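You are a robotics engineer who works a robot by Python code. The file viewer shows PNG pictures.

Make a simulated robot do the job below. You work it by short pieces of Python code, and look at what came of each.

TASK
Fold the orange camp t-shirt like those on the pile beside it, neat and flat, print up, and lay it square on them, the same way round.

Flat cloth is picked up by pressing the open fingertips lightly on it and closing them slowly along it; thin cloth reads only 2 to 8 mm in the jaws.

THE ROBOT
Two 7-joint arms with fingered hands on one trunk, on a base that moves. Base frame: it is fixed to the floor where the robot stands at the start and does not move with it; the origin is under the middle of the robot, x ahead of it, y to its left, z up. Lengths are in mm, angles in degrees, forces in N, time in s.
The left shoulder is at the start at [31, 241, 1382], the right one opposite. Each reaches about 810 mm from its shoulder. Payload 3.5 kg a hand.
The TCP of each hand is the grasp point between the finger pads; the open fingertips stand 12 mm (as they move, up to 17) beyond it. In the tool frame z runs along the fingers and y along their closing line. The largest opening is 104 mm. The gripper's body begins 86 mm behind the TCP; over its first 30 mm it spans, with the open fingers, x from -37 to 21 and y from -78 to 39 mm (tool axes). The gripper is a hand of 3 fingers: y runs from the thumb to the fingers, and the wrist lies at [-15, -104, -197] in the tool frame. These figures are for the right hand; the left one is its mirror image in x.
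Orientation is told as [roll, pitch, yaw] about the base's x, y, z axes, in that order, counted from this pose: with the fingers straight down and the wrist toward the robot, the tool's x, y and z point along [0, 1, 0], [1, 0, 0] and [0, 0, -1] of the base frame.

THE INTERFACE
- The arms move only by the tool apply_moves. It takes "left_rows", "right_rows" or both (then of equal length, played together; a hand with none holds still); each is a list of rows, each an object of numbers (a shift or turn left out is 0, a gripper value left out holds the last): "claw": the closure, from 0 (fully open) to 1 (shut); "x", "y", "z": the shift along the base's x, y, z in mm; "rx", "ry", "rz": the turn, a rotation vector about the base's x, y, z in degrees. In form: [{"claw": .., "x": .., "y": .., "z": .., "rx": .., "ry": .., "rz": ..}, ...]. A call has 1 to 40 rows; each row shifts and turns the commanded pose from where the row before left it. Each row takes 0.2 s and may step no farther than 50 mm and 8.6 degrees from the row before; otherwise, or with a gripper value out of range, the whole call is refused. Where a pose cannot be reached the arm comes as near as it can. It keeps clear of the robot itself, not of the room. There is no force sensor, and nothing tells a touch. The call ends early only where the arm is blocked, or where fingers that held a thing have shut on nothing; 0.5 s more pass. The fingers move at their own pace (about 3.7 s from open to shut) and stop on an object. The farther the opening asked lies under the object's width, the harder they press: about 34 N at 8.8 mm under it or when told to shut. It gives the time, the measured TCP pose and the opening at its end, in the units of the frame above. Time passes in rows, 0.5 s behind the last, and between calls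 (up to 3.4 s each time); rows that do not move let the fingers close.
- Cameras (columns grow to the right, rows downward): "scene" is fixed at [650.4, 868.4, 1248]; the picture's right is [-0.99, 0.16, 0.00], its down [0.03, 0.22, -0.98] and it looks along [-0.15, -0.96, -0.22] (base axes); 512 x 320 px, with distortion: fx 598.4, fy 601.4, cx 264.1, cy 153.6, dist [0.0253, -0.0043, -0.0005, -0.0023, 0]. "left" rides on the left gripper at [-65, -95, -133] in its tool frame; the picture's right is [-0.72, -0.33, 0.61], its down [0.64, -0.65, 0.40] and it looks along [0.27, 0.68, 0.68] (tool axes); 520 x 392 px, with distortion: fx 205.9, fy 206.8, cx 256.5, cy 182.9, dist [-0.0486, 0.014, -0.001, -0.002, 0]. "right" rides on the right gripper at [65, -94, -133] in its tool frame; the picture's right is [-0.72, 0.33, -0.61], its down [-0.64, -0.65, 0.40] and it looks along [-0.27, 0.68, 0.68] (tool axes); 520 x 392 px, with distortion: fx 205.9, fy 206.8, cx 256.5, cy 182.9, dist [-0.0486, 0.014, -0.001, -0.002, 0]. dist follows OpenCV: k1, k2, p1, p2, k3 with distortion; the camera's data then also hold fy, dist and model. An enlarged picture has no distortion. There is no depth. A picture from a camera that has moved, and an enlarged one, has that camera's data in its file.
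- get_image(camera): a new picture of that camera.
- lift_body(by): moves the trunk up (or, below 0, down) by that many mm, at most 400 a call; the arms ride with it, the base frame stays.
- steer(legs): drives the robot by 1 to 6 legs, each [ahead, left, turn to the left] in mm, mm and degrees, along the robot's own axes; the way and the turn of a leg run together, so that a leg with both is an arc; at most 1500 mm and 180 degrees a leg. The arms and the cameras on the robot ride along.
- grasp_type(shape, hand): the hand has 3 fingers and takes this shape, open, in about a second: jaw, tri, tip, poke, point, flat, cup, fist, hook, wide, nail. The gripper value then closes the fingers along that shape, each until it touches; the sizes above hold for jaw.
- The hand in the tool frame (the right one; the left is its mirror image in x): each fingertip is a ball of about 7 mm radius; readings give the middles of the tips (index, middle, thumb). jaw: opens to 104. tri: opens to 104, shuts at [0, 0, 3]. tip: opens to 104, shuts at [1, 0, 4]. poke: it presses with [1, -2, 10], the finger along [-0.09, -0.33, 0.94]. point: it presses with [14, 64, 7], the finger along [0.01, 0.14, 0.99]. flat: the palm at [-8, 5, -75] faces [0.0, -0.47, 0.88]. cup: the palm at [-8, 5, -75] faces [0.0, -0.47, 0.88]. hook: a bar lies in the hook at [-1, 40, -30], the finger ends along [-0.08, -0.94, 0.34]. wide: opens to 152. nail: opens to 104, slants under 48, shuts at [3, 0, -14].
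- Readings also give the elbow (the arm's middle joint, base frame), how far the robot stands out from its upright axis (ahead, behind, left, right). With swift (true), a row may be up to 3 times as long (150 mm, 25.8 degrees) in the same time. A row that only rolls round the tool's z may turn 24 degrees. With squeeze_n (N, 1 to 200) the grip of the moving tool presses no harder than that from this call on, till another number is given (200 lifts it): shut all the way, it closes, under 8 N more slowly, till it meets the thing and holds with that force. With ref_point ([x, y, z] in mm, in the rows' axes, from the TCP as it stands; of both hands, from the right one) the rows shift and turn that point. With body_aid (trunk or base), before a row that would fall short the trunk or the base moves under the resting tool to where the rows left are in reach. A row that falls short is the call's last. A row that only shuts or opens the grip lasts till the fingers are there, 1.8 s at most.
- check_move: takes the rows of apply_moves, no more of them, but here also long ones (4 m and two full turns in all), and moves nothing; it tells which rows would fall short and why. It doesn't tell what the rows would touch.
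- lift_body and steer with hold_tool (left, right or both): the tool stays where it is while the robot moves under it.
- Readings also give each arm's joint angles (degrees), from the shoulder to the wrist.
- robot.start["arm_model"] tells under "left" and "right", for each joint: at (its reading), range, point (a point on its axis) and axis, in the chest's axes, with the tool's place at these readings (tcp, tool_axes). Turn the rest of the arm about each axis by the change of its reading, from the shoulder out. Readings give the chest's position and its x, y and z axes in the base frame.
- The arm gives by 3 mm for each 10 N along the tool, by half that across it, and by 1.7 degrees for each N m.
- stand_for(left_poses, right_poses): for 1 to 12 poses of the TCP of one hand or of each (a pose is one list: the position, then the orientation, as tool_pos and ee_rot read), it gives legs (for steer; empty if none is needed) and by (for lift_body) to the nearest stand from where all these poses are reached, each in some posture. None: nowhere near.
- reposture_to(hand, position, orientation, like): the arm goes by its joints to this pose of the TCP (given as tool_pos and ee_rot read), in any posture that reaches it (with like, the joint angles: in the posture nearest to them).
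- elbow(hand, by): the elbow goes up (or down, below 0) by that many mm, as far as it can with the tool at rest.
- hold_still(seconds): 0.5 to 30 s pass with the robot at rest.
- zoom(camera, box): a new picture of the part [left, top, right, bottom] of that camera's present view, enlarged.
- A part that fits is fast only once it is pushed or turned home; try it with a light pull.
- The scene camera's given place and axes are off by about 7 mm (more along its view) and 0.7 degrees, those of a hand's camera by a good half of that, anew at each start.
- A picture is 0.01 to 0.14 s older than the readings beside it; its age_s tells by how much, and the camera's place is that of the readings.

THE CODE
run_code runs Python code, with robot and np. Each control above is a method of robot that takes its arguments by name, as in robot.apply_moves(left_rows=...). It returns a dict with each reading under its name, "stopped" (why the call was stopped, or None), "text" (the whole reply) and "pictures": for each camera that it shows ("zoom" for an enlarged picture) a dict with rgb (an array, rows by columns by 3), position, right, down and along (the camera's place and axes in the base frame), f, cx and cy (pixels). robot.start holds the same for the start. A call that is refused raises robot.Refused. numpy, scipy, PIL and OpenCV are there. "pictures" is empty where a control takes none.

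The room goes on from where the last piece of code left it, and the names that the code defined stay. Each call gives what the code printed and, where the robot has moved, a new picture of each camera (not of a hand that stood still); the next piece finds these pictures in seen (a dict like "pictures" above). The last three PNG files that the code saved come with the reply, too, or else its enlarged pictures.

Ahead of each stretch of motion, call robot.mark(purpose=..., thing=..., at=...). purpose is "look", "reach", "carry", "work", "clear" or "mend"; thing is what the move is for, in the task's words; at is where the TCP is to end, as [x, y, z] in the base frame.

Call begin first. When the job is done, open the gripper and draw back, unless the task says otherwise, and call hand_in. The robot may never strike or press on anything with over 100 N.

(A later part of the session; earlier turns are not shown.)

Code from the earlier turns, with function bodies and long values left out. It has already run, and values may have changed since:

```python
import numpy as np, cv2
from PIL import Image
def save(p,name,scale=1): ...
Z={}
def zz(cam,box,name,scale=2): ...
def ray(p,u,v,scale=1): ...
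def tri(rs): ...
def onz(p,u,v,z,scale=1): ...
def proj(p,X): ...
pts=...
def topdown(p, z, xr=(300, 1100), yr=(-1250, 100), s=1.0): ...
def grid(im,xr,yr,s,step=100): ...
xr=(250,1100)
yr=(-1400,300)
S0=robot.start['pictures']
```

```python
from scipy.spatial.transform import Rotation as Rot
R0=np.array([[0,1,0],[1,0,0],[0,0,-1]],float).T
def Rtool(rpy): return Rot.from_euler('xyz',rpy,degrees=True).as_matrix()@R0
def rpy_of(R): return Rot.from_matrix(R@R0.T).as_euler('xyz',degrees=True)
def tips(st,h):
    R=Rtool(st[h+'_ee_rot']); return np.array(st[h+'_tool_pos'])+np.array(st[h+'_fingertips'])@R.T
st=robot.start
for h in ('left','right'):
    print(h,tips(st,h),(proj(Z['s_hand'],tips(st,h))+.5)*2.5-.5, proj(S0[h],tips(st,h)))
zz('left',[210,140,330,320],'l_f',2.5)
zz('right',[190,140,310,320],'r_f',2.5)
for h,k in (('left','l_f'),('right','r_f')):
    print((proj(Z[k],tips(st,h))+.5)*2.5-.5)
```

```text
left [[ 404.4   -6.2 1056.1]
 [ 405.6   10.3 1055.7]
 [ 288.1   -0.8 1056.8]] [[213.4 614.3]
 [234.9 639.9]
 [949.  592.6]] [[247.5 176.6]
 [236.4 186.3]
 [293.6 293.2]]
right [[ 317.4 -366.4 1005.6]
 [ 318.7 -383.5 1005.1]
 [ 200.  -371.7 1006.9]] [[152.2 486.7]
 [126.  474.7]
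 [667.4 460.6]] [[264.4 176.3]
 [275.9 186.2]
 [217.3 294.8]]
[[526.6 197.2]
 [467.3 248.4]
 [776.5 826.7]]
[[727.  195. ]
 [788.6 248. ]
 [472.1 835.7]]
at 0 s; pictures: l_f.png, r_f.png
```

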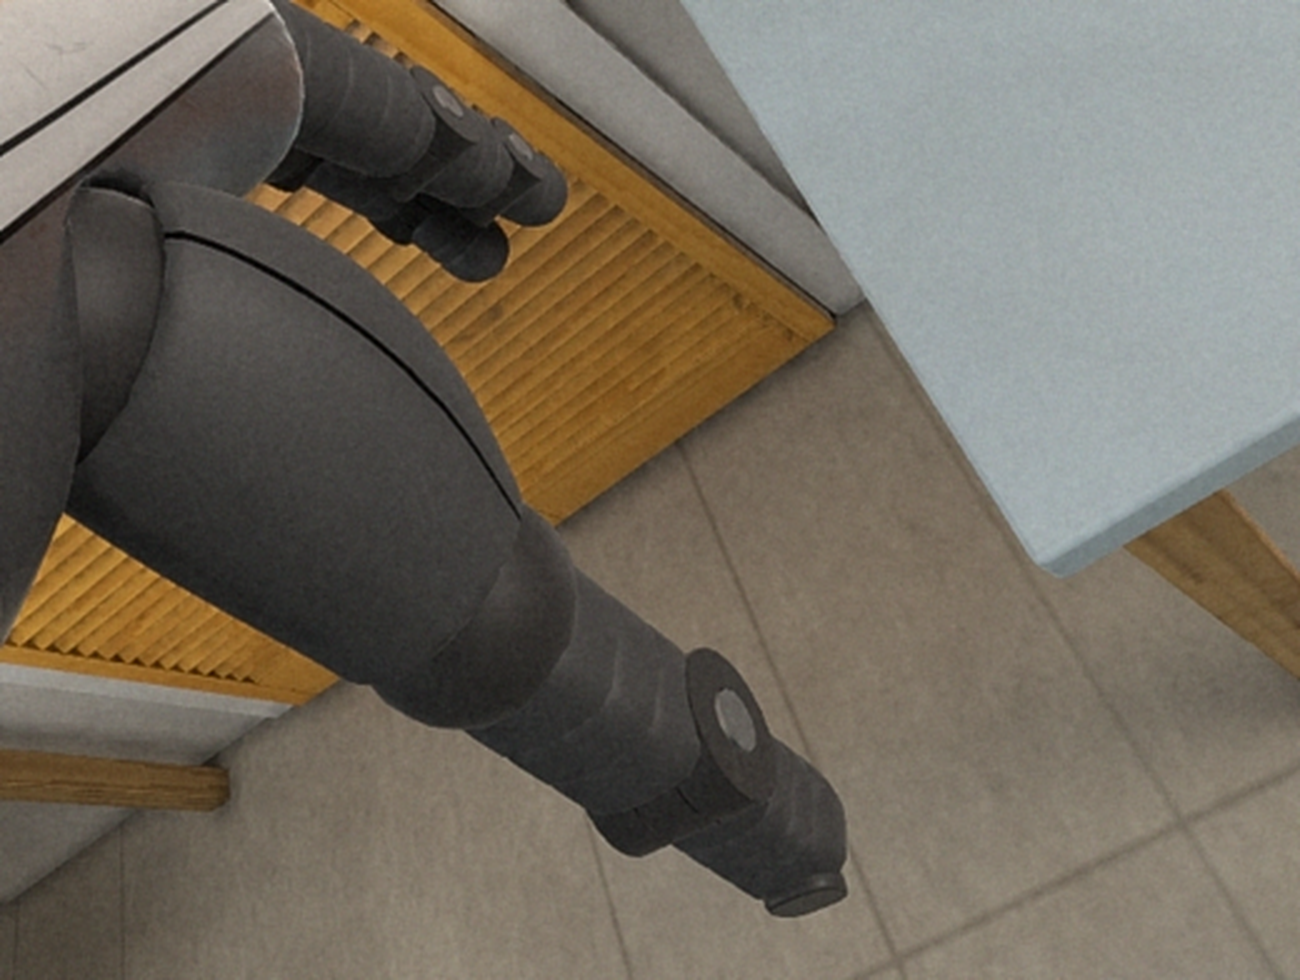

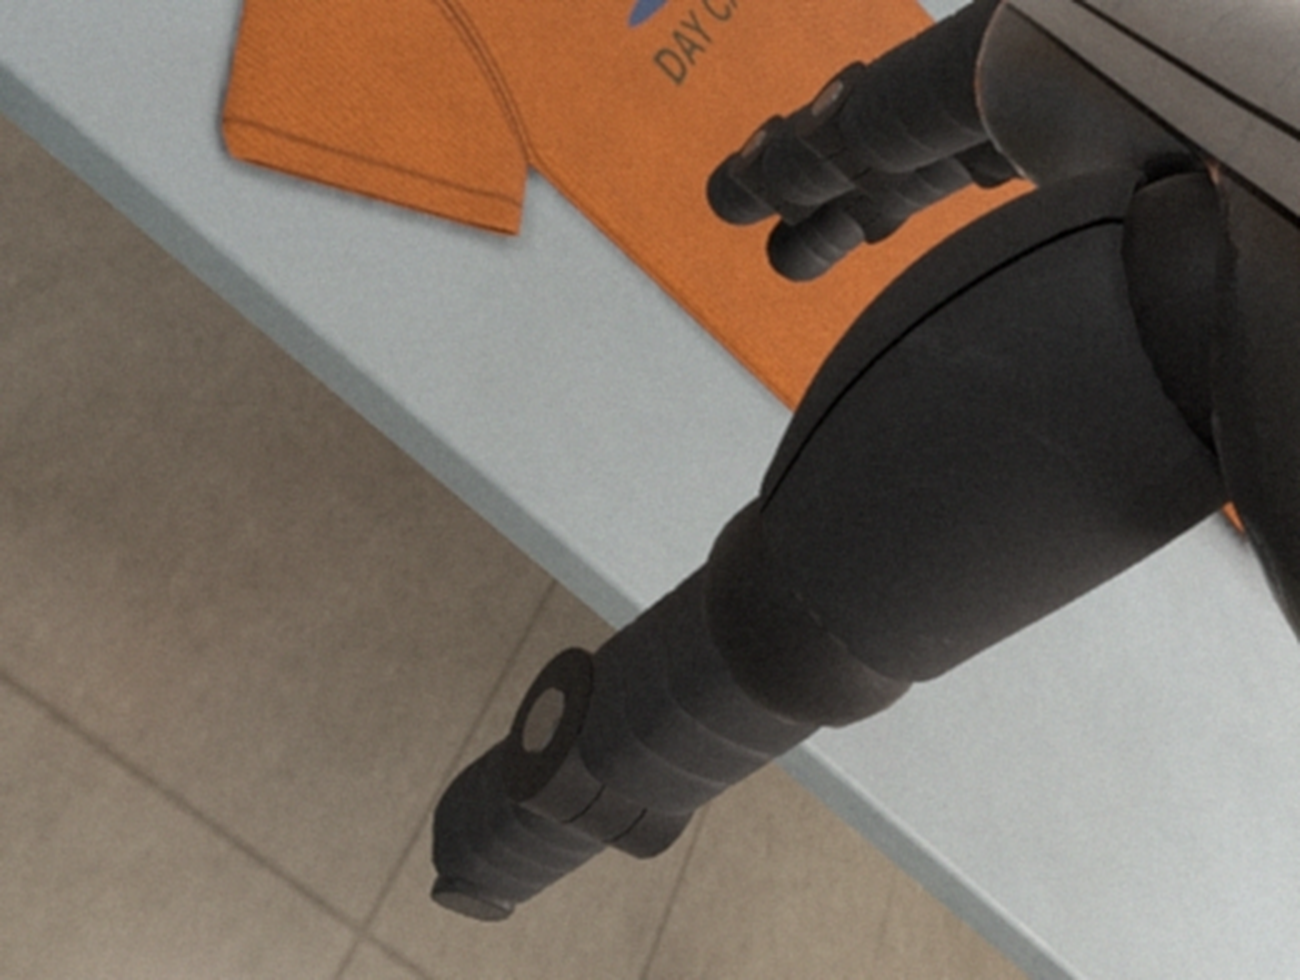

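```python
from scipy.optimize import least_squares
COR={c:np.zeros(6) for c in ('scene','left','right')}
def corr(p,cam,c=None):
    c=COR[cam] if c is None else c
    A=np.stack([p['right'],p['down'],p['along']],1)
    U,_,Vt=np.linalg.svd(A);A=U@Vt
    B=A@Rot.from_rotvec(np.radians(c[3:])).as_matrix()
    q=dict(p);q['position']=np.array(p['position'])+A@c[:3];q['right'],q['down'],q['along']=B.T
    return q
OBS=[] # (cam,pic,scale,u,v,name or xyz,sigma_px(original px of scaled image))
for k,(a,b,c) in pts.items():
    sg=2.0 if ('tree' in k or 'lake' in k or 'collar' in k or 'pit' in k) else 5
    OBS+= [('scene',Z['s_all'],2.5,*a,k,sg),('left',Z['l_all'],2.5,*b,k,sg),('right',Z['r_all'],2.5,*c,k,sg)]
tl=tips(st,'left');tr=tips(st,'right')
OBS+=[('left',Z['l_f'],2.5,534,192,tl[0],4),('left',Z['l_f'],2.5,474,247,tl[1],4),('left',Z['l_f'],2.5,791,835,tl[2],8),
('right',Z['r_f'],2.5,740,191,tr[0],4),('right',Z['r_f'],2.5,801,246,tr[1],4),('right',Z['r_f'],2.5,487,840,tr[2],8),
('scene',Z['s_hand'],2.5,1068,628,tl[2],6),('scene',Z['s_hand'],2.5,333,682,tl[1],6),('scene',Z['s_hand'],2.5,756,487,tr[2],5)]
OBS+=[('left',Z['l_f'],2.5,1040,565,'T_nl',5),('right',S0['right'],1,30.5,63.5,'T_nl',1),
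('left',S0['left'],1,256,103,'T_fl',1),('right',S0['right'],1,220,31.5,'T_fl',1)]
def bundle(OBS,planes=()):
    names=sorted({o[5] for o in OBS if isinstance(o[5],str)})
    X0=[tri([ray(corr(o[1],o[0]),o[3],o[4],o[2]) for o in OBS if isinstance(o[5],str) and o[5]==n])[0] for n in names]
    cams=['scene','left','right']
    x0=np.concatenate([np.concatenate([COR[c] for c in cams]),np.ravel(X0)])
    pr=np.array([5,5,8,.5,.5,.5]+[3,3,4,.3,.3,.3]*2)
    def f(x):
        C={c:x[6*i:6*i+6] for i,c in enumerate(cams)};P=dict(zip(names,x[18:].reshape(-1,3)))
        r=[x[:18]/pr];cache={}
        for cam,p,s,u,v,n,sg in OBS:
            if id(p) not in cache: cache[id(p)]=corr(p,cam,C[cam])
            X=P[n] if isinstance(n,str) else n
            r.append(((proj(cache[id(p)],X)[0]+.5)*s-.5-[u,v])/sg)
        for grp,sg in planes:
            zs=np.array([P[n][2] for n in grp]); r.append((zs-zs.mean())/sg)
        return np.concatenate(r)
    s=least_squares(f,x0,loss='soft_l1')
    for i,c in enumerate(cams): COR[c]=s.x[6*i:6*i+6]
    print('rms',np.sqrt(np.mean(s.fun**2)))
    return dict(zip(names,s.x[18:].reshape(-1,3))),s
PL=[(['tree_mid','tree_near','tree_far','lake_near','lake_far'],0.3),(['T_nl','T_fl'],0.5),(['pit_near','pit_far'],1)]
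P,s=bundle(OBS,PL)
np.set_printoptions(precision=2,suppress=True)
print(COR)
for k,v in P.items(): print(k,v)
sa=corr(Z['s_all'],'scene')
zt=P['tree_mid'][2]
for n,(u,v) in dict(hem_near=(979,313),hem_far=(413,322),sh_near=(980,598),sh_far=(297,618),neck_near=(793,635),neck_far=(482,645)).items(): print(n,onz(sa,u,v,zt-2,2.5))
for n,(u,v) in dict(T_nr=(1087,133),T_fr=(372,142),pile_b1=(366,265),pile_b2=(660,262)).items(): print(n,onz(sa,u,v,zt-5,2.5))
```

```text
rms 0.49164417526500936
{'scene': array([-6.39, -3.93,  8.66,  0.04, -0.49, -0.38]), 'left': array([-1.37,  1.56,  2.32,  0.31, -0.  , -0.03]), 'right': array([-1.38,  1.04,  0.76,  0.2 , -0.27,  0.04])}
T_fl [1005.95  -47.99  773.79]
T_nl [391.42  -3.   773.75]
collar_far [ 751.31 -175.83  778.41]
collar_near [ 632.71 -168.13  779.12]
lake_far [ 747.26 -377.36  780.85]
lake_near [ 611.07 -369.8   780.89]
pit_far [ 863.63 -392.47  779.46]
pit_near [ 494.07 -368.05  779.62]
slv_far_low [ 902.92 -409.85  780.95]
slv_far_top [ 966.86 -311.09  780.21]
slv_near_low [ 455.82 -378.7   784.12]
slv_near_top [ 400.19 -276.67  781.15]
tree_far [ 722.92 -300.09  780.86]
tree_mid [ 684.73 -279.97  780.89]
tree_near [ 644.08 -298.41  780.82]
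hem_near [ 476.53 -669.89  778.89]
hem_far [ 846.32 -698.99  778.89]
sh_near [ 530.27 -209.07  778.89]
sh_far [ 848.93 -230.04  778.89]
neck_near [ 620.46 -179.47  778.89]
neck_far [ 761.12 -188.12  778.89]
T_nr [  316.02 -1210.07   775.89]
T_fr [  940.61 -1254.15   775.89]
pile_b1 [ 895.66 -853.54  775.89]
pile_b2 [ 688.08 -834.01  775.89]
at 0 s; pictures: none, as the robot has not moved
```

```python
AM=robot.start['arm_model']
def fk(h,q):
    m=AM[h];R=np.eye(3);t=np.zeros(3);pts_=[];axs=[]
    for i in range(7):
        a=np.array(m['axis'][i]);a=a/np.linalg.norm(a);p=np.array(m['point'][i])
        pts_.append(R@p+t);axs.append(R@a)
        Ri=Rot.from_rotvec(a*np.radians(q[i]-m['at'][i])).as_matrix()
        t=R@(p-Ri@p)+t;R=R@Ri
    return R@np.array(m['tcp'])+t,R@np.array(m['tool_axes']).T,np.array(pts_),np.array(axs)
def ik(h,pos,R,q0,it=60):
    rg=np.array(AM[h]['range']);lo=rg[:,0]+3;hi=rg[:,1]-3;q=np.clip(np.array(q0,float),lo,hi)
    for _ in range(it):
        p,Rc,ps,ax=fk(h,q)
        e=np.r_[pos-p,200*Rot.from_matrix(R@Rc.T).as_rotvec()]
        if np.linalg.norm(e)<0.5: break
        J=np.r_[np.cross(ax,p-ps).T,200*ax.T]
        free=np.ones(7,bool)
        for k in range(3):
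            Jf=J*free
            dq=np.degrees(Jf.T@np.linalg.solve(Jf@Jf.T+200*np.eye(6),e))
            bad=((q<=lo+1e-6)&(dq<0))|((q>=hi-1e-6)&(dq>0))
            if not bad.any(): break
            free&=~bad
        m=np.abs(dq).max()
        if m>15: dq*=15/m
        q=np.clip(q+dq,lo,hi)
    return q,np.linalg.norm(e),ps[3]
TH=np.radians(-3.7)
U=np.array([np.cos(TH),np.sin(TH),0]);V=np.array([-np.sin(TH),np.cos(TH),0]);ZZ=np.array([0,0,1.])
O=np.array([692.,-172.,0])  # collar middle
def W(u,v,z): return O+u*U+v*V+z*ZZ
def T(X): d=np.array(X)-O; return np.array([d@U,d@V,d[2]])
sa=corr(Z['s_all'],'scene')
for k,v in P.items(): print(k,T(v))
for n,(u,v) in dict(hem_near=(979,313),hem_far=(413,322),sh_near=(980,598),sh_far=(297,618),neck_near=(793,635),neck_far=(482,645)).items(): print(n,T(onz(sa,u,v,779,2.5)))
for n,(u,v) in dict(T_nr=(1087,133),T_fr=(372,142),pile_b1=(366,265),pile_b2=(660,262)).items(): print(n,T(onz(sa,u,v,775,2.5)))
def poses(v):
    return [list(W(-93,v,790))+[0,0,-3.7],list(W(-120,v,1180))+[0,-20,-3.7],list(W(-280,v,1170))+[0,-20,-3.7],list(W(70,v,800))+[0,10,-3.7],list(W(-270,v,790))+[0,0,-3.7]]
print(robot.stand_for(left_poses=poses(-45),right_poses=poses(-490))['text'])
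```

```text
T_fl [305.3  144.01 773.79]
T_nl [-310.86  149.26  773.75]
collar_far [ 59.43   0.01 778.41]
collar_near [-59.42   0.03 779.12]
lake_far [  68.39 -201.36  780.85]
lake_near [ -67.99 -202.61  780.89]
pit_far [ 185.5  -208.93  779.46]
pit_near [-184.86 -208.41  779.62]
slv_far_low [ 225.83 -223.75  780.95]
slv_far_top [ 283.26 -121.06  780.21]
slv_near_low [-222.35 -221.51  784.12]
slv_near_top [-284.45 -123.28  781.15]
tree_far [  39.12 -125.83  780.86]
tree_mid [  -0.29 -108.21  780.89]
tree_near [ -39.66 -129.24  780.82]
hem_near [-182.87 -510.4   779.  ]
hem_far [ 187.94 -515.57  779.  ]
sh_near [-158.99  -47.18  779.  ]
sh_far [160.29 -47.55 779.  ]
neck_near [-70.92 -11.83 779.  ]
neck_far [ 69.98 -11.38 779.  ]
T_nr [ -308.6  -1064.09   775.  ]
T_fr [  318.71 -1067.78   775.  ]
pile_b1 [ 247.88 -670.16  775.  ]
pile_b2 [  39.08 -664.06  775.  ]
legs: None
by: None
at 0 s; pictures: scene
```

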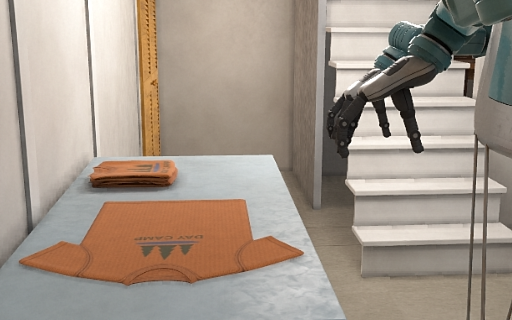

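```python
CH=np.array(robot.start['chest axes']).T
def chest_of(ru,rv,hd,zc):
    # robot axis at table coords (ru,rv), heading relative to table hd
    Rz=Rot.from_euler('z',np.degrees(TH)+hd,degrees=True).as_matrix()
    return W(ru,rv,0)+Rz@np.array([12.8,0,zc]),Rz@CH
def RT(pitch=0,yaw=0,roll=0): return Rtool([roll,pitch,yaw+np.degrees(TH)])
SEED={'right':[[-10,30,20,80,0,-20,0],[20,60,60,100,0,-40,-40],[60,30,90,110,-30,-80,-100],AM['right']['at']],
      'left':[[-10,30,-20,80,0,-20,0],[20,60,-60,100,0,-40,40],AM['left']['at'],[-48,42,-24,138,-32,-55,-21]]}
def feas(h,X,R,ch,seeds=None):
    c,Rc=ch;best=None
    for q0 in (seeds or SEED[h]):
        q,e,el=ik(h,Rc.T@(X-c),Rc.T@R,q0)
        if best is None or e<best[1]: best=(q,e,Rc@el+c)
        if e<1: break
    return best
import time;t0=time.time()
for D in (560,620):
  for zc in (1150,1250,1380):
    ch=chest_of(-D,-268,0,zc);out=[]
    for (u,z,ps) in [(-93,787,(0,)),(-120,1180,(0,-30,-60)),(-280,1170,(0,-30,-60)),(-100,980,(0,-30)),(70,795,(0,15,30)),(-270,787,(0,))]:
        out.append(''.join('Y' if feas('right',W(u,-490,z),RT(p),ch)[1]<1 else '-' for p in ps))
    print(D,zc,out)
print(time.time()-t0)
```

```text
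560 1150 ['Y', 'YY-', 'Y--', 'Y-', 'YY-', '-']
560 1250 ['Y', 'Y--', '---', 'YY', 'Y--', 'Y']
560 1380 ['Y', 'Y-Y', '---', 'YY', '---', 'Y']
620 1150 ['Y', 'YY-', 'Y--', 'YY', 'Y--', 'Y']
620 1250 ['Y', 'YYY', '---', 'YY', '---', 'Y']
620 1380 ['Y', 'YYY', '---', 'YY', '---', 'Y']
2.33328914642334
at 0 s; pictures: none, as the robot has not moved
```

```python
rng=np.random.default_rng(0)
def sols(h,X,R,ch,n=25):
    c,Rc=ch;rg=np.array(AM[h]['range']);out=[]
    for i in range(n):
        q0=rg[:,0]+(rg[:,1]-rg[:,0])*(0.15+0.7*rng.random(7))
        q,e,el=ik(h,Rc.T@(X-c),Rc.T@R,q0,80)
        if e<1: out.append((q,el))
    return out
np.set_printoptions(precision=0,suppress=True)
for D,zc in ((600,1160),(600,1100),(570,1130)):
    ch=chest_of(-D,-268,0,zc);print('==',D,zc)
    for (u,z,p) in [(-93,787,0),(-120,1000,0),(-280,1170,0),(-280,1170,-25),(-280,1170,15),(80,795,0),(80,795,20),(-265,787,0)]:
        s_=sols('right',W(u,-490,z),RT(p),ch)
        s_.sort(key=lambda a:a[1][2])
        print((u,z,p),len(s_),[ (a[0],a[1]) for a in (s_[:1]+s_[-1:])])
```

```text
== 600 1160
(-93, 787, 0) 13 [(array([ 18.,  -5.,   4., 102.,  -3., -81.,  -5.]), array([ 139., -217., -277.])), (array([  82.,   46., -112.,  102.,   35.,  -52.,   84.]), array([ 245., -439.,  -41.]))]
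(-120, 1000, 0) 12 [(array([  49.,   31.,  -24.,  119.,   35., -112.,   37.]), array([ 237., -384., -155.])), (array([-36., 144.,  30., 119.,  74., -40.,  84.]), array([ 189., -406.,  189.]))]
(-280, 1170, 0) 17 [(array([ 108.,   57.,  -53.,  135.,   96., -112.,   76.]), array([ 191., -479.,   73.])), (array([ 16., 144.,  23., 135., 123., -51.,  55.]), array([ -22., -409.,  248.]))]
(-280, 1170, -25) 0 []
(-280, 1170, 15) 12 [(array([ 114.,   54.,  -64.,  123.,  105., -112.,   71.]), array([ 195., -470.,   91.])), (array([  3., 143.,  30., 123., 132., -65.,  47.]), array([  33., -412.,  249.]))]
(80, 795, 0) 19 [(array([ 57.,  -2.,   6.,  38.,  -5., -55.,  -2.]), array([ 287., -232., -142.])), (array([ 89., -11., 144.,  37.,  64.,  23., 150.]), array([ 319., -199.,  -28.]))]
(80, 795, 20) 0 []
(-265, 787, 0) 11 [(array([-14.,   7.,  -4., 138.,   1., -85.,   8.]), array([ -23., -277., -298.])), (array([ 23.,  60., -59., 138.,  11., -77.,  72.]), array([ 100., -488., -155.]))]
== 600 1100
(-93, 787, 0) 11 [(array([ 23.,   1.,  -2., 108.,   1., -93.,   2.]), array([ 165., -246., -266.])), (array([  83.,   50., -100.,  108., -138.,   60., -106.]), array([ 232., -455.,  -33.]))]
(-120, 1000, 0) 17 [(array([  65.,   37.,  -33.,  116.,   48., -112.,   45.]), array([ 256., -410.,  -86.])), (array([-28., 144.,  32., 116.,  89., -43.,  70.]), array([ 161., -406.,  211.]))]
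(-280, 1170, 0) 9 [(array([ 123.,   54.,  -61.,  124.,  101., -112.,   71.]), array([ 178., -470.,  119.])), (array([ 16., 144.,  28., 124., 131., -61.,  47.]), array([ -26., -407.,  249.]))]
(-280, 1170, -25) 0 []
(-280, 1170, 15) 12 [(array([ 129.,   51.,  -74.,  112.,  111., -112.,   66.]), array([ 177., -459.,  139.])), (array([  3., 144.,  34., 112., 138., -75.,  42.]), array([  28., -405.,  254.]))]
(80, 795, 0) 16 [(array([ 58.,   6., -16.,  48.,  12., -66.,   8.]), array([ 291., -267., -134.])), (array([  99.,   14., -144.,   48.,  111.,  -26.,   37.]), array([ 317., -295.,   23.]))]
(80, 795, 20) 0 []
(-265, 787, 0) 0 []
== 570 1130
(-93, 787, 0) 13 [(array([ 15.,   4.,  -4., 113.,   2., -89.,   5.]), array([ 127., -261., -283.])), (array([  90.,   50., -117.,  113.,   35.,  -56.,   88.]), array([ 235., -454.,  -12.]))]
(-120, 1000, 0) 21 [(array([  58.,   40.,  -32.,  125.,   48., -112.,   49.]), array([ 235., -425., -108.])), (array([-27., 144.,  27., 125.,  79., -40.,  82.]), array([ 155., -407.,  214.]))]
(-280, 1170, 0) 15 [(array([ 120.,   57.,  -57.,  133.,  -75.,  112., -102.]), array([ 171., -481.,  105.])), (array([ 14., 132.,  37., 133., 122., -69.,  60.]), array([  -9., -454.,  213.]))]
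(-280, 1170, -25) 0 []
(-280, 1170, 15) 14 [(array([ 125.,   55.,  -69.,  122.,  -67.,  112., -107.]), array([ 173., -473.,  120.])), (array([ 11., 144.,  28., 122., 139., -69.,  43.]), array([  -3., -407.,  252.]))]
(80, 795, 0) 20 [(array([ 48.,  -4.,   7.,  60.,  -6., -69.,  -4.]), array([ 263., -222., -180.])), (array([ 100.,   17., -144.,   60.,  -91.,   23., -122.]), array([ 312., -315.,   26.]))]
(80, 795, 20) 0 []
(-265, 787, 0) 0 []
at 0 s; pictures: none, as the robot has not moved
```

```python
np.set_printoptions(precision=1,suppress=True)
LAST=robot.start
def show(r):
    global LAST
    LAST=r
    print('t',r['t'],'stopped',r['stopped'],'base',r['robot x, y, heading'],'chest',r['chest position'])
    for h in ('left','right'):
        print(h,'T',T(r[h+'_tool_pos']),'rot',r[h+'_ee_rot'],'gap',r[h+'_finger_gap'],'tips',r[h+'_fingertips'],'q',r[h+'_joint angles'],'elb',r[h+'_elbow'])
    return r
def leg_to(r,ru,rv,hd):
    x,y,a=r['robot x, y, heading'];X=W(ru,rv,0);turn=np.degrees(TH)+hd-a
    d=np.array([X[0]-x,X[1]-y]);am=np.radians(a+turn/2)
    k=1 if abs(turn)<1e-6 else np.radians(turn/2)/np.sin(np.radians(turn/2))
    return [float(k*(d[0]*np.cos(am)+d[1]*np.sin(am))),float(k*(-d[0]*np.sin(am)+d[1]*np.cos(am))),float(turn)]
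robot.mark(purpose='reach',thing='orange camp t-shirt',at=[float(a) for a in W(-93,-488,790)])
lg=leg_to(LAST,-600,-268,0);print(lg)
r=show(robot.steer(legs=[lg]))
```

```text
[90.99019357300851, -398.7621724785806, -3.7000000000000006]
t 2.9 stopped None base [78.8, -401.6, -3.6] chest [87.9, -403.6, 1382.3]
left T [-252.3 -271.5 1058.9] rot [0.0, 0.1, -3.9] gap 103.6 tips [[-5.5, 58.2, 2.8], [11.0, 59.4, 3.2], [-0.1, -58.1, 2.3]] q [76.5, 12.9, -103.5, 121.6, 34.1, -97.6, 111.1] elb [414.0, -143.0, 1297.0]
right T [-340.  -642.9 1008.4] rot [0.1, 0.0, -3.8] gap 103.6 tips [[5.8, 58.0, 3.1], [-11.3, 59.3, 3.6], [0.7, -59.4, 1.8]] q [-48.2, 42.3, 24.2, 138.3, 32.6, -55.5, 21.4] elb [-70.0, -846.0, 1223.0]
at 3 s; pictures: scene, right, left
```

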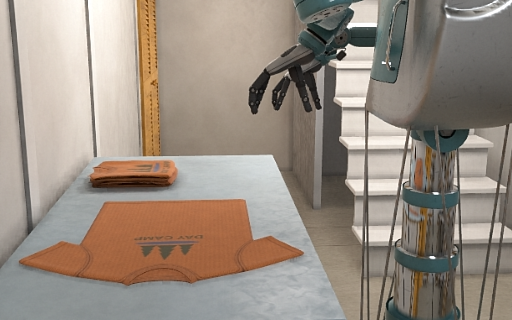

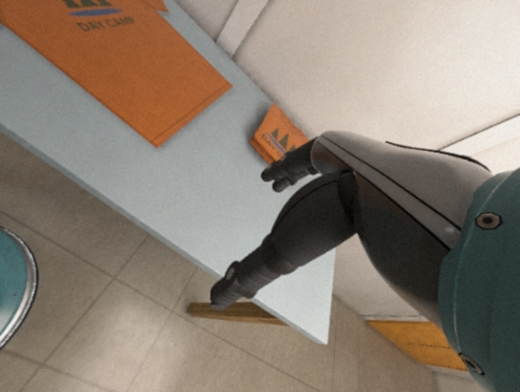

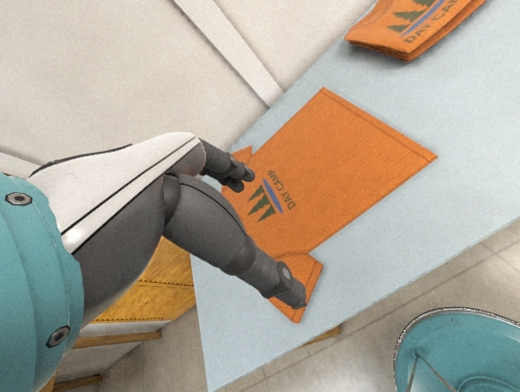

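```python
S1=dict(seen)
zz('left',[330,0,500,80],'l_pile',2.5)
zz('right',[235,90,335,180],'r_pile',2.5)
zz('left',[215,70,450,330],'l_sh1',2.5)
```

```text
at 3 s; pictures: l_pile.png, r_pile.png, l_sh1.png
```

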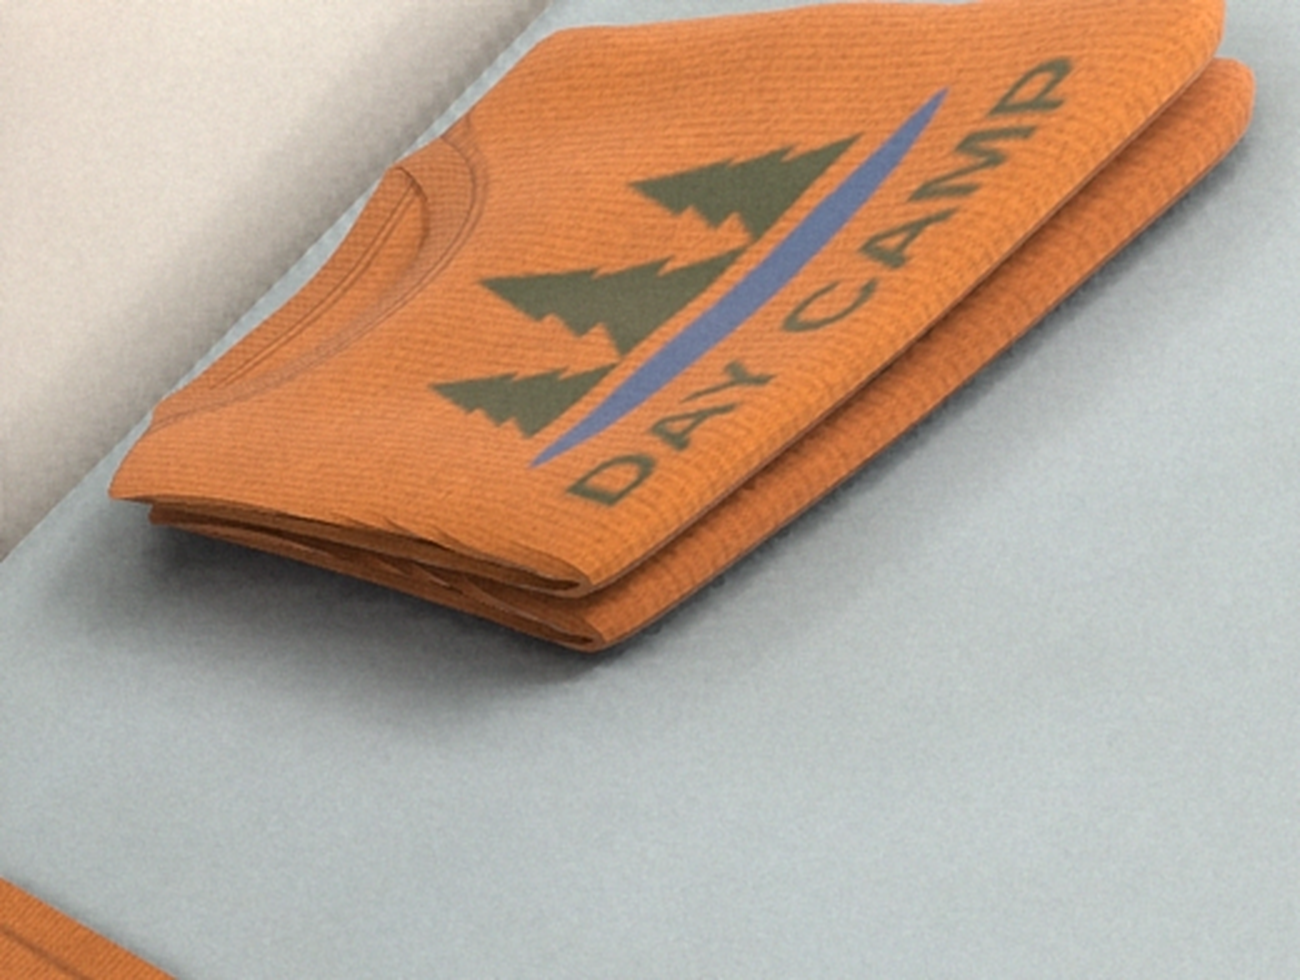

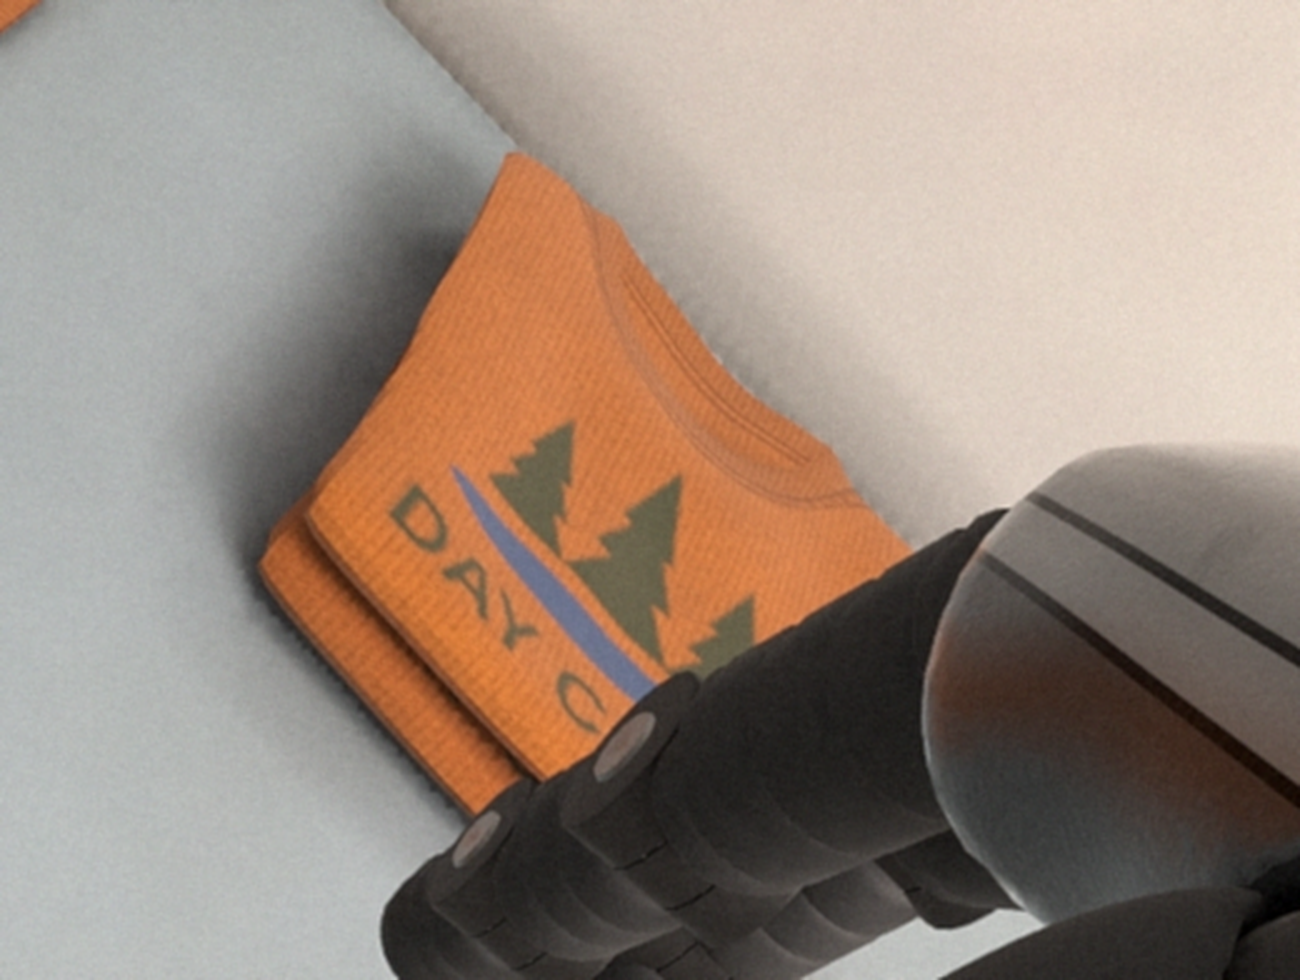

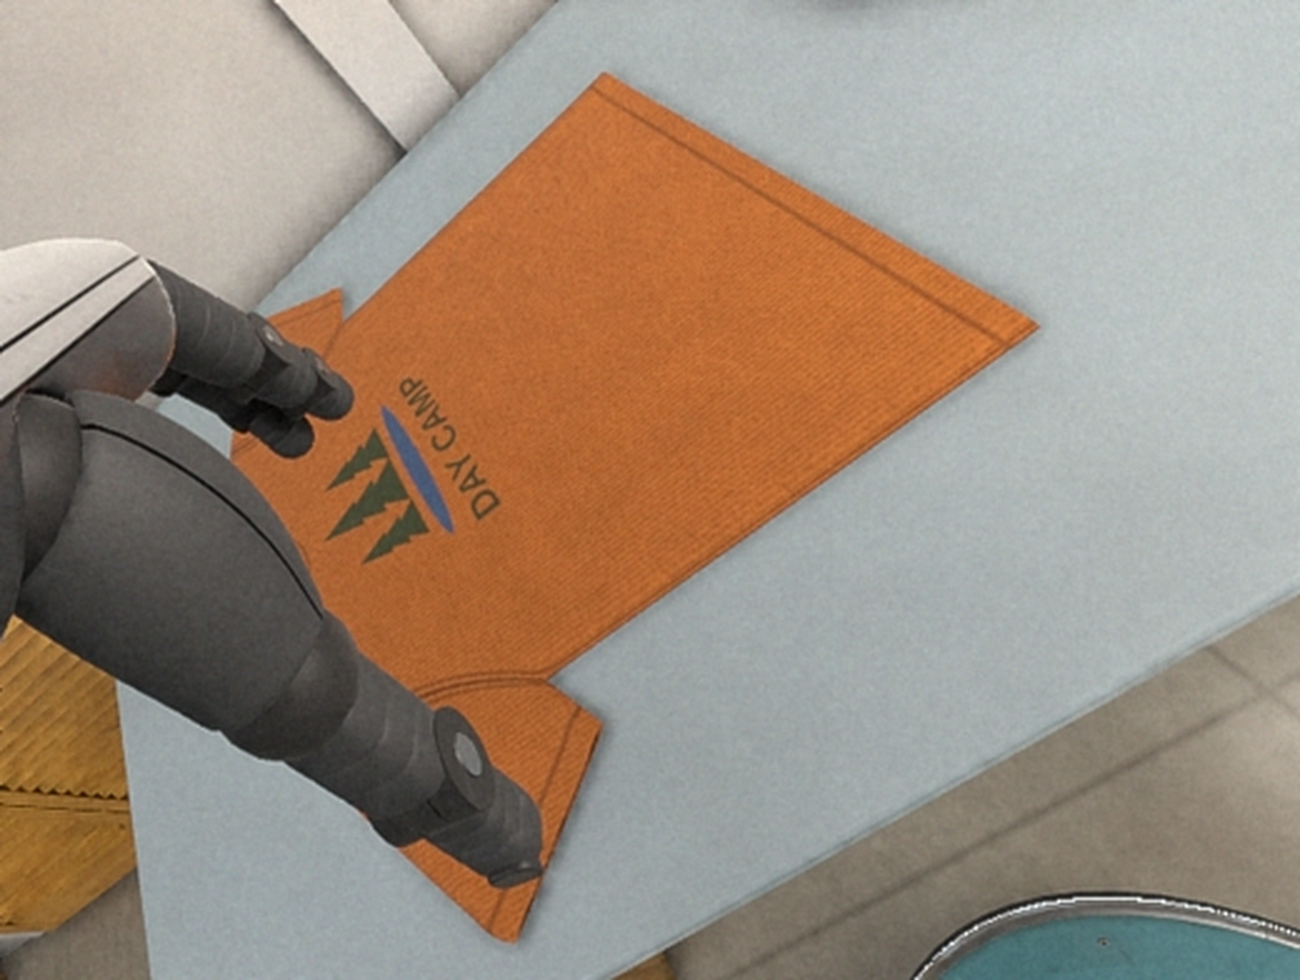

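```python
L1=Z['l_sh1'];LP=Z['l_pile'];RP=Z['r_pile']
OBS+=[('left',L1,2.5,327,540,'tree_mid',2),('left',L1,2.5,364,564,'tree_near',2),('left',L1,2.5,326,490,'tree_far',2),
('left',L1,2.5,451,533,'lake_near',2),('left',L1,2.5,383,406,'lake_far',2),('left',L1,2.5,551,679,'pit_near',2),
('left',L1,2.5,1040,326,'hem_near',3),('left',L1,2.5,604,72,'hem_far',3),
('scene',Z['s_all'],2.5,978,312,'hem_near',3),('scene',Z['s_all'],2.5,415,321,'hem_far',3),
('right',S1['right'],1,157.5,147.5,'hem_near',1),('right',S1['right'],1,232,85,'hem_far',1),
('left',LP,2.5,479,281,'p_tm',3),('right',RP,2.5,682,475,'p_tm',3),('scene',Z['pl'],2.5,888,333,'p_tm',5),
('left',LP,2.5,428,388,'p_tl',3),('right',RP,2.5,576,420,'p_tl',3),('scene',Z['pl'],2.5,1000,391,'p_tl',8),
('left',LP,2.5,630,185,'p_tr',3),('right',RP,2.5,753,595,'p_tr',3),('scene',Z['pl'],2.5,1025,285,'p_tr',5),
('left',LP,2.5,529,468,'p_ll',3),('right',RP,2.5,452,464,'p_ll',3),('scene',Z['pr'],2.5,525,396,'p_ll',8),
('left',LP,2.5,947,87,'p_lr',3),('scene',Z['pr'],2.5,594,221,'p_lr',6),
('left',LP,2.5,594,586,'p_foldL',4),('right',RP,2.5,306,516,'p_foldL',4),('scene',Z['pr'],2.5,806,482,'p_foldL',5),
('left',LP,2.5,606,644,'p_foldL0',4),('right',RP,2.5,259,568,'p_foldL0',4),('scene',Z['pr'],2.5,818,610,'p_foldL0',5),
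('left',LP,2.5,108,494,'p_shL',5),('right',RP,2.5,508,153,'p_shL',5),('scene',Z['pl'],2.5,340,513,'p_shL',8),
('left',LP,2.5,555,31,'p_shR',10),('scene',Z['pl'],2.5,520,207,'p_shR',10),
('left',LP,2.5,392,166,'p_colR',8),('scene',Z['pl'],2.5,326,315,'p_colR',4),
('left',LP,2.5,1222,30,'p_foldR',15),('scene',Z['pr'],2.5,900,250,'p_foldR',15),
]
P,s=bundle(OBS,PL)
print(COR)
for k,v in P.items(): print(k,T(v))
```

```text
rms 0.4764274961285467
{'scene': array([-6.4, -4.4, 14.3,  0. , -0.4, -0.4]), 'left': array([-1.2,  1.1,  1.9,  0.2, -0. ,  0.1]), 'right': array([-0.9,  1. ,  0.2,  0.2, -0.4,  0.1])}
T_fl [299.9 143.9 775.8]
T_nl [-312.3  149.3  775.8]
collar_far [ 56.7   0.7 779.6]
collar_near [-61.5   0.7 780.4]
hem_far [ 179.2 -497.7  783.7]
hem_near [-183.8 -499.1  782.6]
lake_far [  65.5 -199.9  781.8]
lake_near [ -70.3 -200.9  781.9]
p_colR [ 262.9 -778.2  805.9]
p_foldL [  23.  -638.7  809.2]
p_foldL0 [  21.9 -639.7  787.9]
p_foldR [  20.3 -816.3  805.7]
p_ll [  69.4 -661.1  819. ]
p_lr [  70.2 -792.3  816.6]
p_shL [ 231.7 -627.3  811.3]
p_shR [ 238.1 -824.2  813.4]
p_tl [ 138.6 -686.5  814.4]
p_tm [ 161.2 -725.3  814.6]
p_tr [ 143.9 -763.9  813.1]
pit_far [ 182.  -207.3  780.2]
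pit_near [-186.2 -207.4  780.3]
slv_far_low [ 222.  -222.   781.7]
slv_far_top [ 279.1 -119.8  781.1]
slv_near_low [-223.6 -220.4  784.8]
slv_near_top [-285.5 -122.5  782.1]
tree_far [  36.5 -124.6  781.9]
tree_mid [  -2.6 -107.3  781.9]
tree_near [ -42.  -128.2  781.8]
at 3 s; pictures: none, as the robot has not moved
```

```python
CMD={}
def sync(r=None,hands=('left','right')):
    r=r or LAST
    for h in hands: CMD[h]=(np.array(r[h+'_tool_pos'],float),Rtool(r[h+'_ee_rot']))
CLAW={'left':0.0,'right':0.0}
def mkrows(h,seq):
    # seq: list of (X,R,claw)
    X0,R0_=CMD[h];rows=[]
    for X,R,c in seq:
        d=X-X0;w=np.degrees(Rot.from_matrix(R@R0_.T).as_rotvec())
        row=dict(x=float(d[0]),y=float(d[1]),z=float(d[2]),rx=float(w[0]),ry=float(w[1]),rz=float(w[2]))
        if c is not None: row['claw']=float(np.clip(c,0,1))
        rows.append(row);X0,R0_=X,R
    return rows
def ease(n):
    t=np.arange(1,n+1)/n; return 0.5*t+0.5*(3*t*t-2*t**3)
def line(h,X,R,n,claw=None,frm=None,c0=None,ez=True):
    X0,Ra=frm or CMD[h];w=Rot.from_matrix(R@Ra.T).as_rotvec();c0=CLAW[h] if c0 is None else c0
    ts=ease(n) if ez else np.arange(1,n+1)/n
    return [(X0+(X-X0)*t,Rot.from_rotvec(w*t).as_matrix()@Ra,None if claw is None else c0+(claw-c0)*(i+1)/n) for i,t in enumerate(ts)]
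def chk(L=None,R=None):
    a={}
    if L: a['left_rows']=mkrows('left',L)
    if R: a['right_rows']=mkrows('right',R)
    r=robot.check_move(**a);print(r['text']);return r
def go(L=None,R=None,quiet=False,**kw):
    a={}
    if L: a['left_rows']=mkrows('left',L)
    if R: a['right_rows']=mkrows('right',R)
    r=robot.apply_moves(**a,**kw)
    for h,S in (('left',L),('right',R)):
        if S:
            CMD[h]=(S[-1][0],S[-1][1])
            cs=[s[2] for s in S if s[2] is not None]
            if cs: CLAW[h]=cs[-1]
    show(r)
    for h,S in (('left',L),('right',R)):
        if S: print(h,'err',T(r[h+'_tool_pos'])-T(CMD[h][0]))
    if r['stopped']: print(r['text'])
    return r
def mark(p,X,thing='orange camp t-shirt'): robot.mark(purpose=p,thing=thing,at=[round(float(a),1) for a in X])
sync()
L=line('left',W(-95,-48,1060),RT(),8,0.45);R_=line('right',W(-95,-474,1060),RT(),8,0.45)
chk(L,R_)
```

```text
every row is in reach
left fingertips at the last pose, as now bent (base frame): [[651.0, -223.0, 1057.0], [653.0, -206.0, 1056.0], [535.0, -209.0, 1058.0]]
right fingertips at the last pose, as now bent (base frame): [[625.0, -636.0, 1057.0], [625.0, -653.0, 1056.0], [508.0, -635.0, 1058.0]]
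at 3 s; pictures: scene
```

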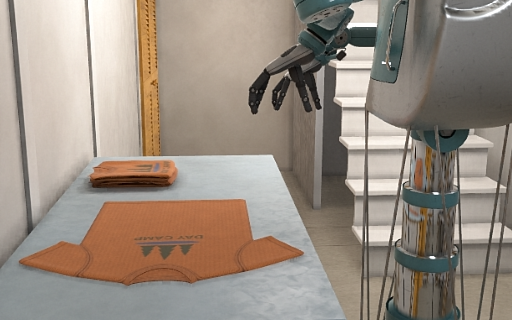

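```python
mark('reach',W(-95,-474,792))
r=go(L,R_)
r=show(robot.lift_body(by=-220))
sync()
print(r['chest axes'],r['trunk travel left (down, up)'],r['stands out'])
```

```text
t 4.9 stopped None base [78.8, -401.9, -3.6] chest [87.8, -403.4, 1382.5]
left T [ -94.9  -47.5 1060.2] rot [-0.1, 0.1, -3.9] gap 59.1 tips [[-5.6, 34.8, 3.8], [11.0, 34.4, 4.0], [-0.2, -37.8, 3.3]] q [84.9, 49.9, -105.3, 107.8, 41.2, -57.8, 76.9] elb [351.0, 34.0, 1349.0]
right T [ -94.5 -473.8 1060.8] rot [-0.1, 0.0, -3.7] gap 59.5 tips [[6.0, 34.6, 4.1], [-11.2, 35.5, 3.7], [0.6, -38.1, 3.4]] q [28.9, 23.7, -26.0, 107.3, 16.4, -87.5, 30.1] elb [236.0, -764.0, 1143.0]
left err [0.1 0.5 0.2]
right err [0.5 0.2 0.8]
t 8.2 stopped None base [78.8, -401.9, -3.6] chest [136.7, -406.5, 1162.4]
left T [-95.  -47.1 840.4] rot [-0.1, 0.0, -3.9] gap 57.0 tips [[-5.6, 34.8, 3.8], [11.3, 36.4, 3.9], [0.4, -37.7, 3.1]] q [53.3, 52.1, -59.0, 119.7, 31.2, -76.7, 60.6] elb [339.0, 44.0, 1021.0]
right T [ -94.8 -473.8  841.3] rot [0.1, -0.1, -3.7] gap 56.7 tips [[5.9, 36.1, 4.1], [-11.2, 35.5, 3.7], [0.4, -36.2, 2.1]] q [26.9, 20.4, -19.3, 119.4, 11.5, -93.4, 26.1] elb [245.0, -751.0, 894.0]
[[0.984, -0.0661, -0.1652], [0.067, 0.9978, 0.0], [0.1648, -0.0111, 0.9863]] [-256.0, 498.0] [570.0, 240.0, 540.0, 400.0]
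at 8 s; pictures: scene, right, left
```

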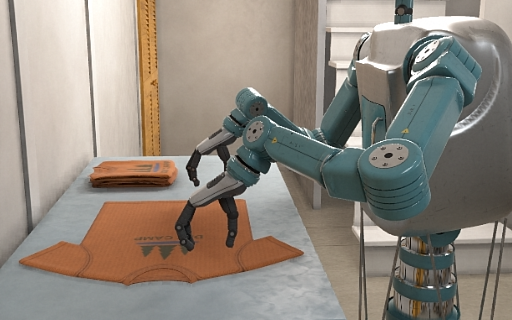

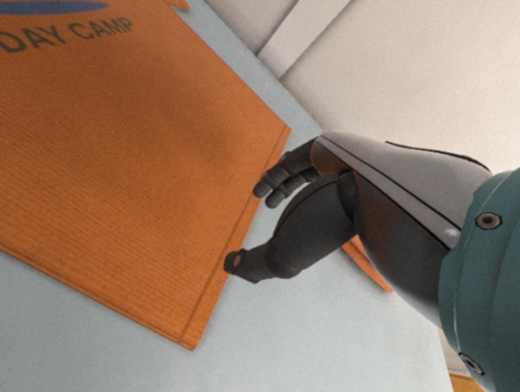

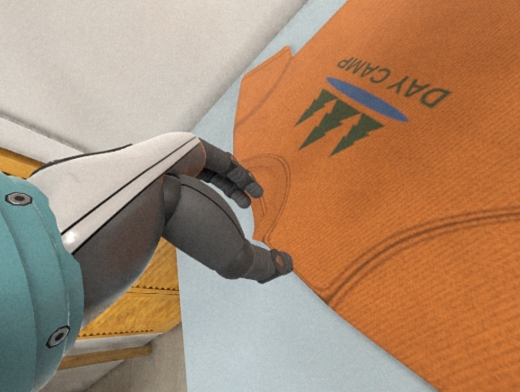

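```python
S2=dict(seen)
zz('left',[230,30,460,260],'l2',2.5)
zz('right',[100,100,320,370],'r2',2.5)
def path(h,wps,claw=None):
    seq=[];frm=CMD[h]
    for X,R,n in wps:
        seq+=line(h,X,R,n,None,frm,ez=False);frm=(X,R)
    return seq
def flip(h,v):
    return path(h,[(W(-95,v,790),RT(),2),(W(-110,v,1000),RT(),5),(W(-240,v,1170),RT(),5),(W(-290,v,1170),RT(),2),(W(85,v,795),RT(10),12)])
r=chk(flip('left',-48),flip('right',-474))
```

```text
every row is in reach
left fingertips at the last pose, as now bent (base frame): [[807.0, -233.0, 785.0], [809.0, -216.0, 785.0], [737.0, -223.0, 799.0]]
right fingertips at the last pose, as now bent (base frame): [[781.0, -646.0, 784.0], [780.0, -663.0, 784.0], [711.0, -647.0, 798.0]]
at 8 s; pictures: scene, l2.png, r2.png
```

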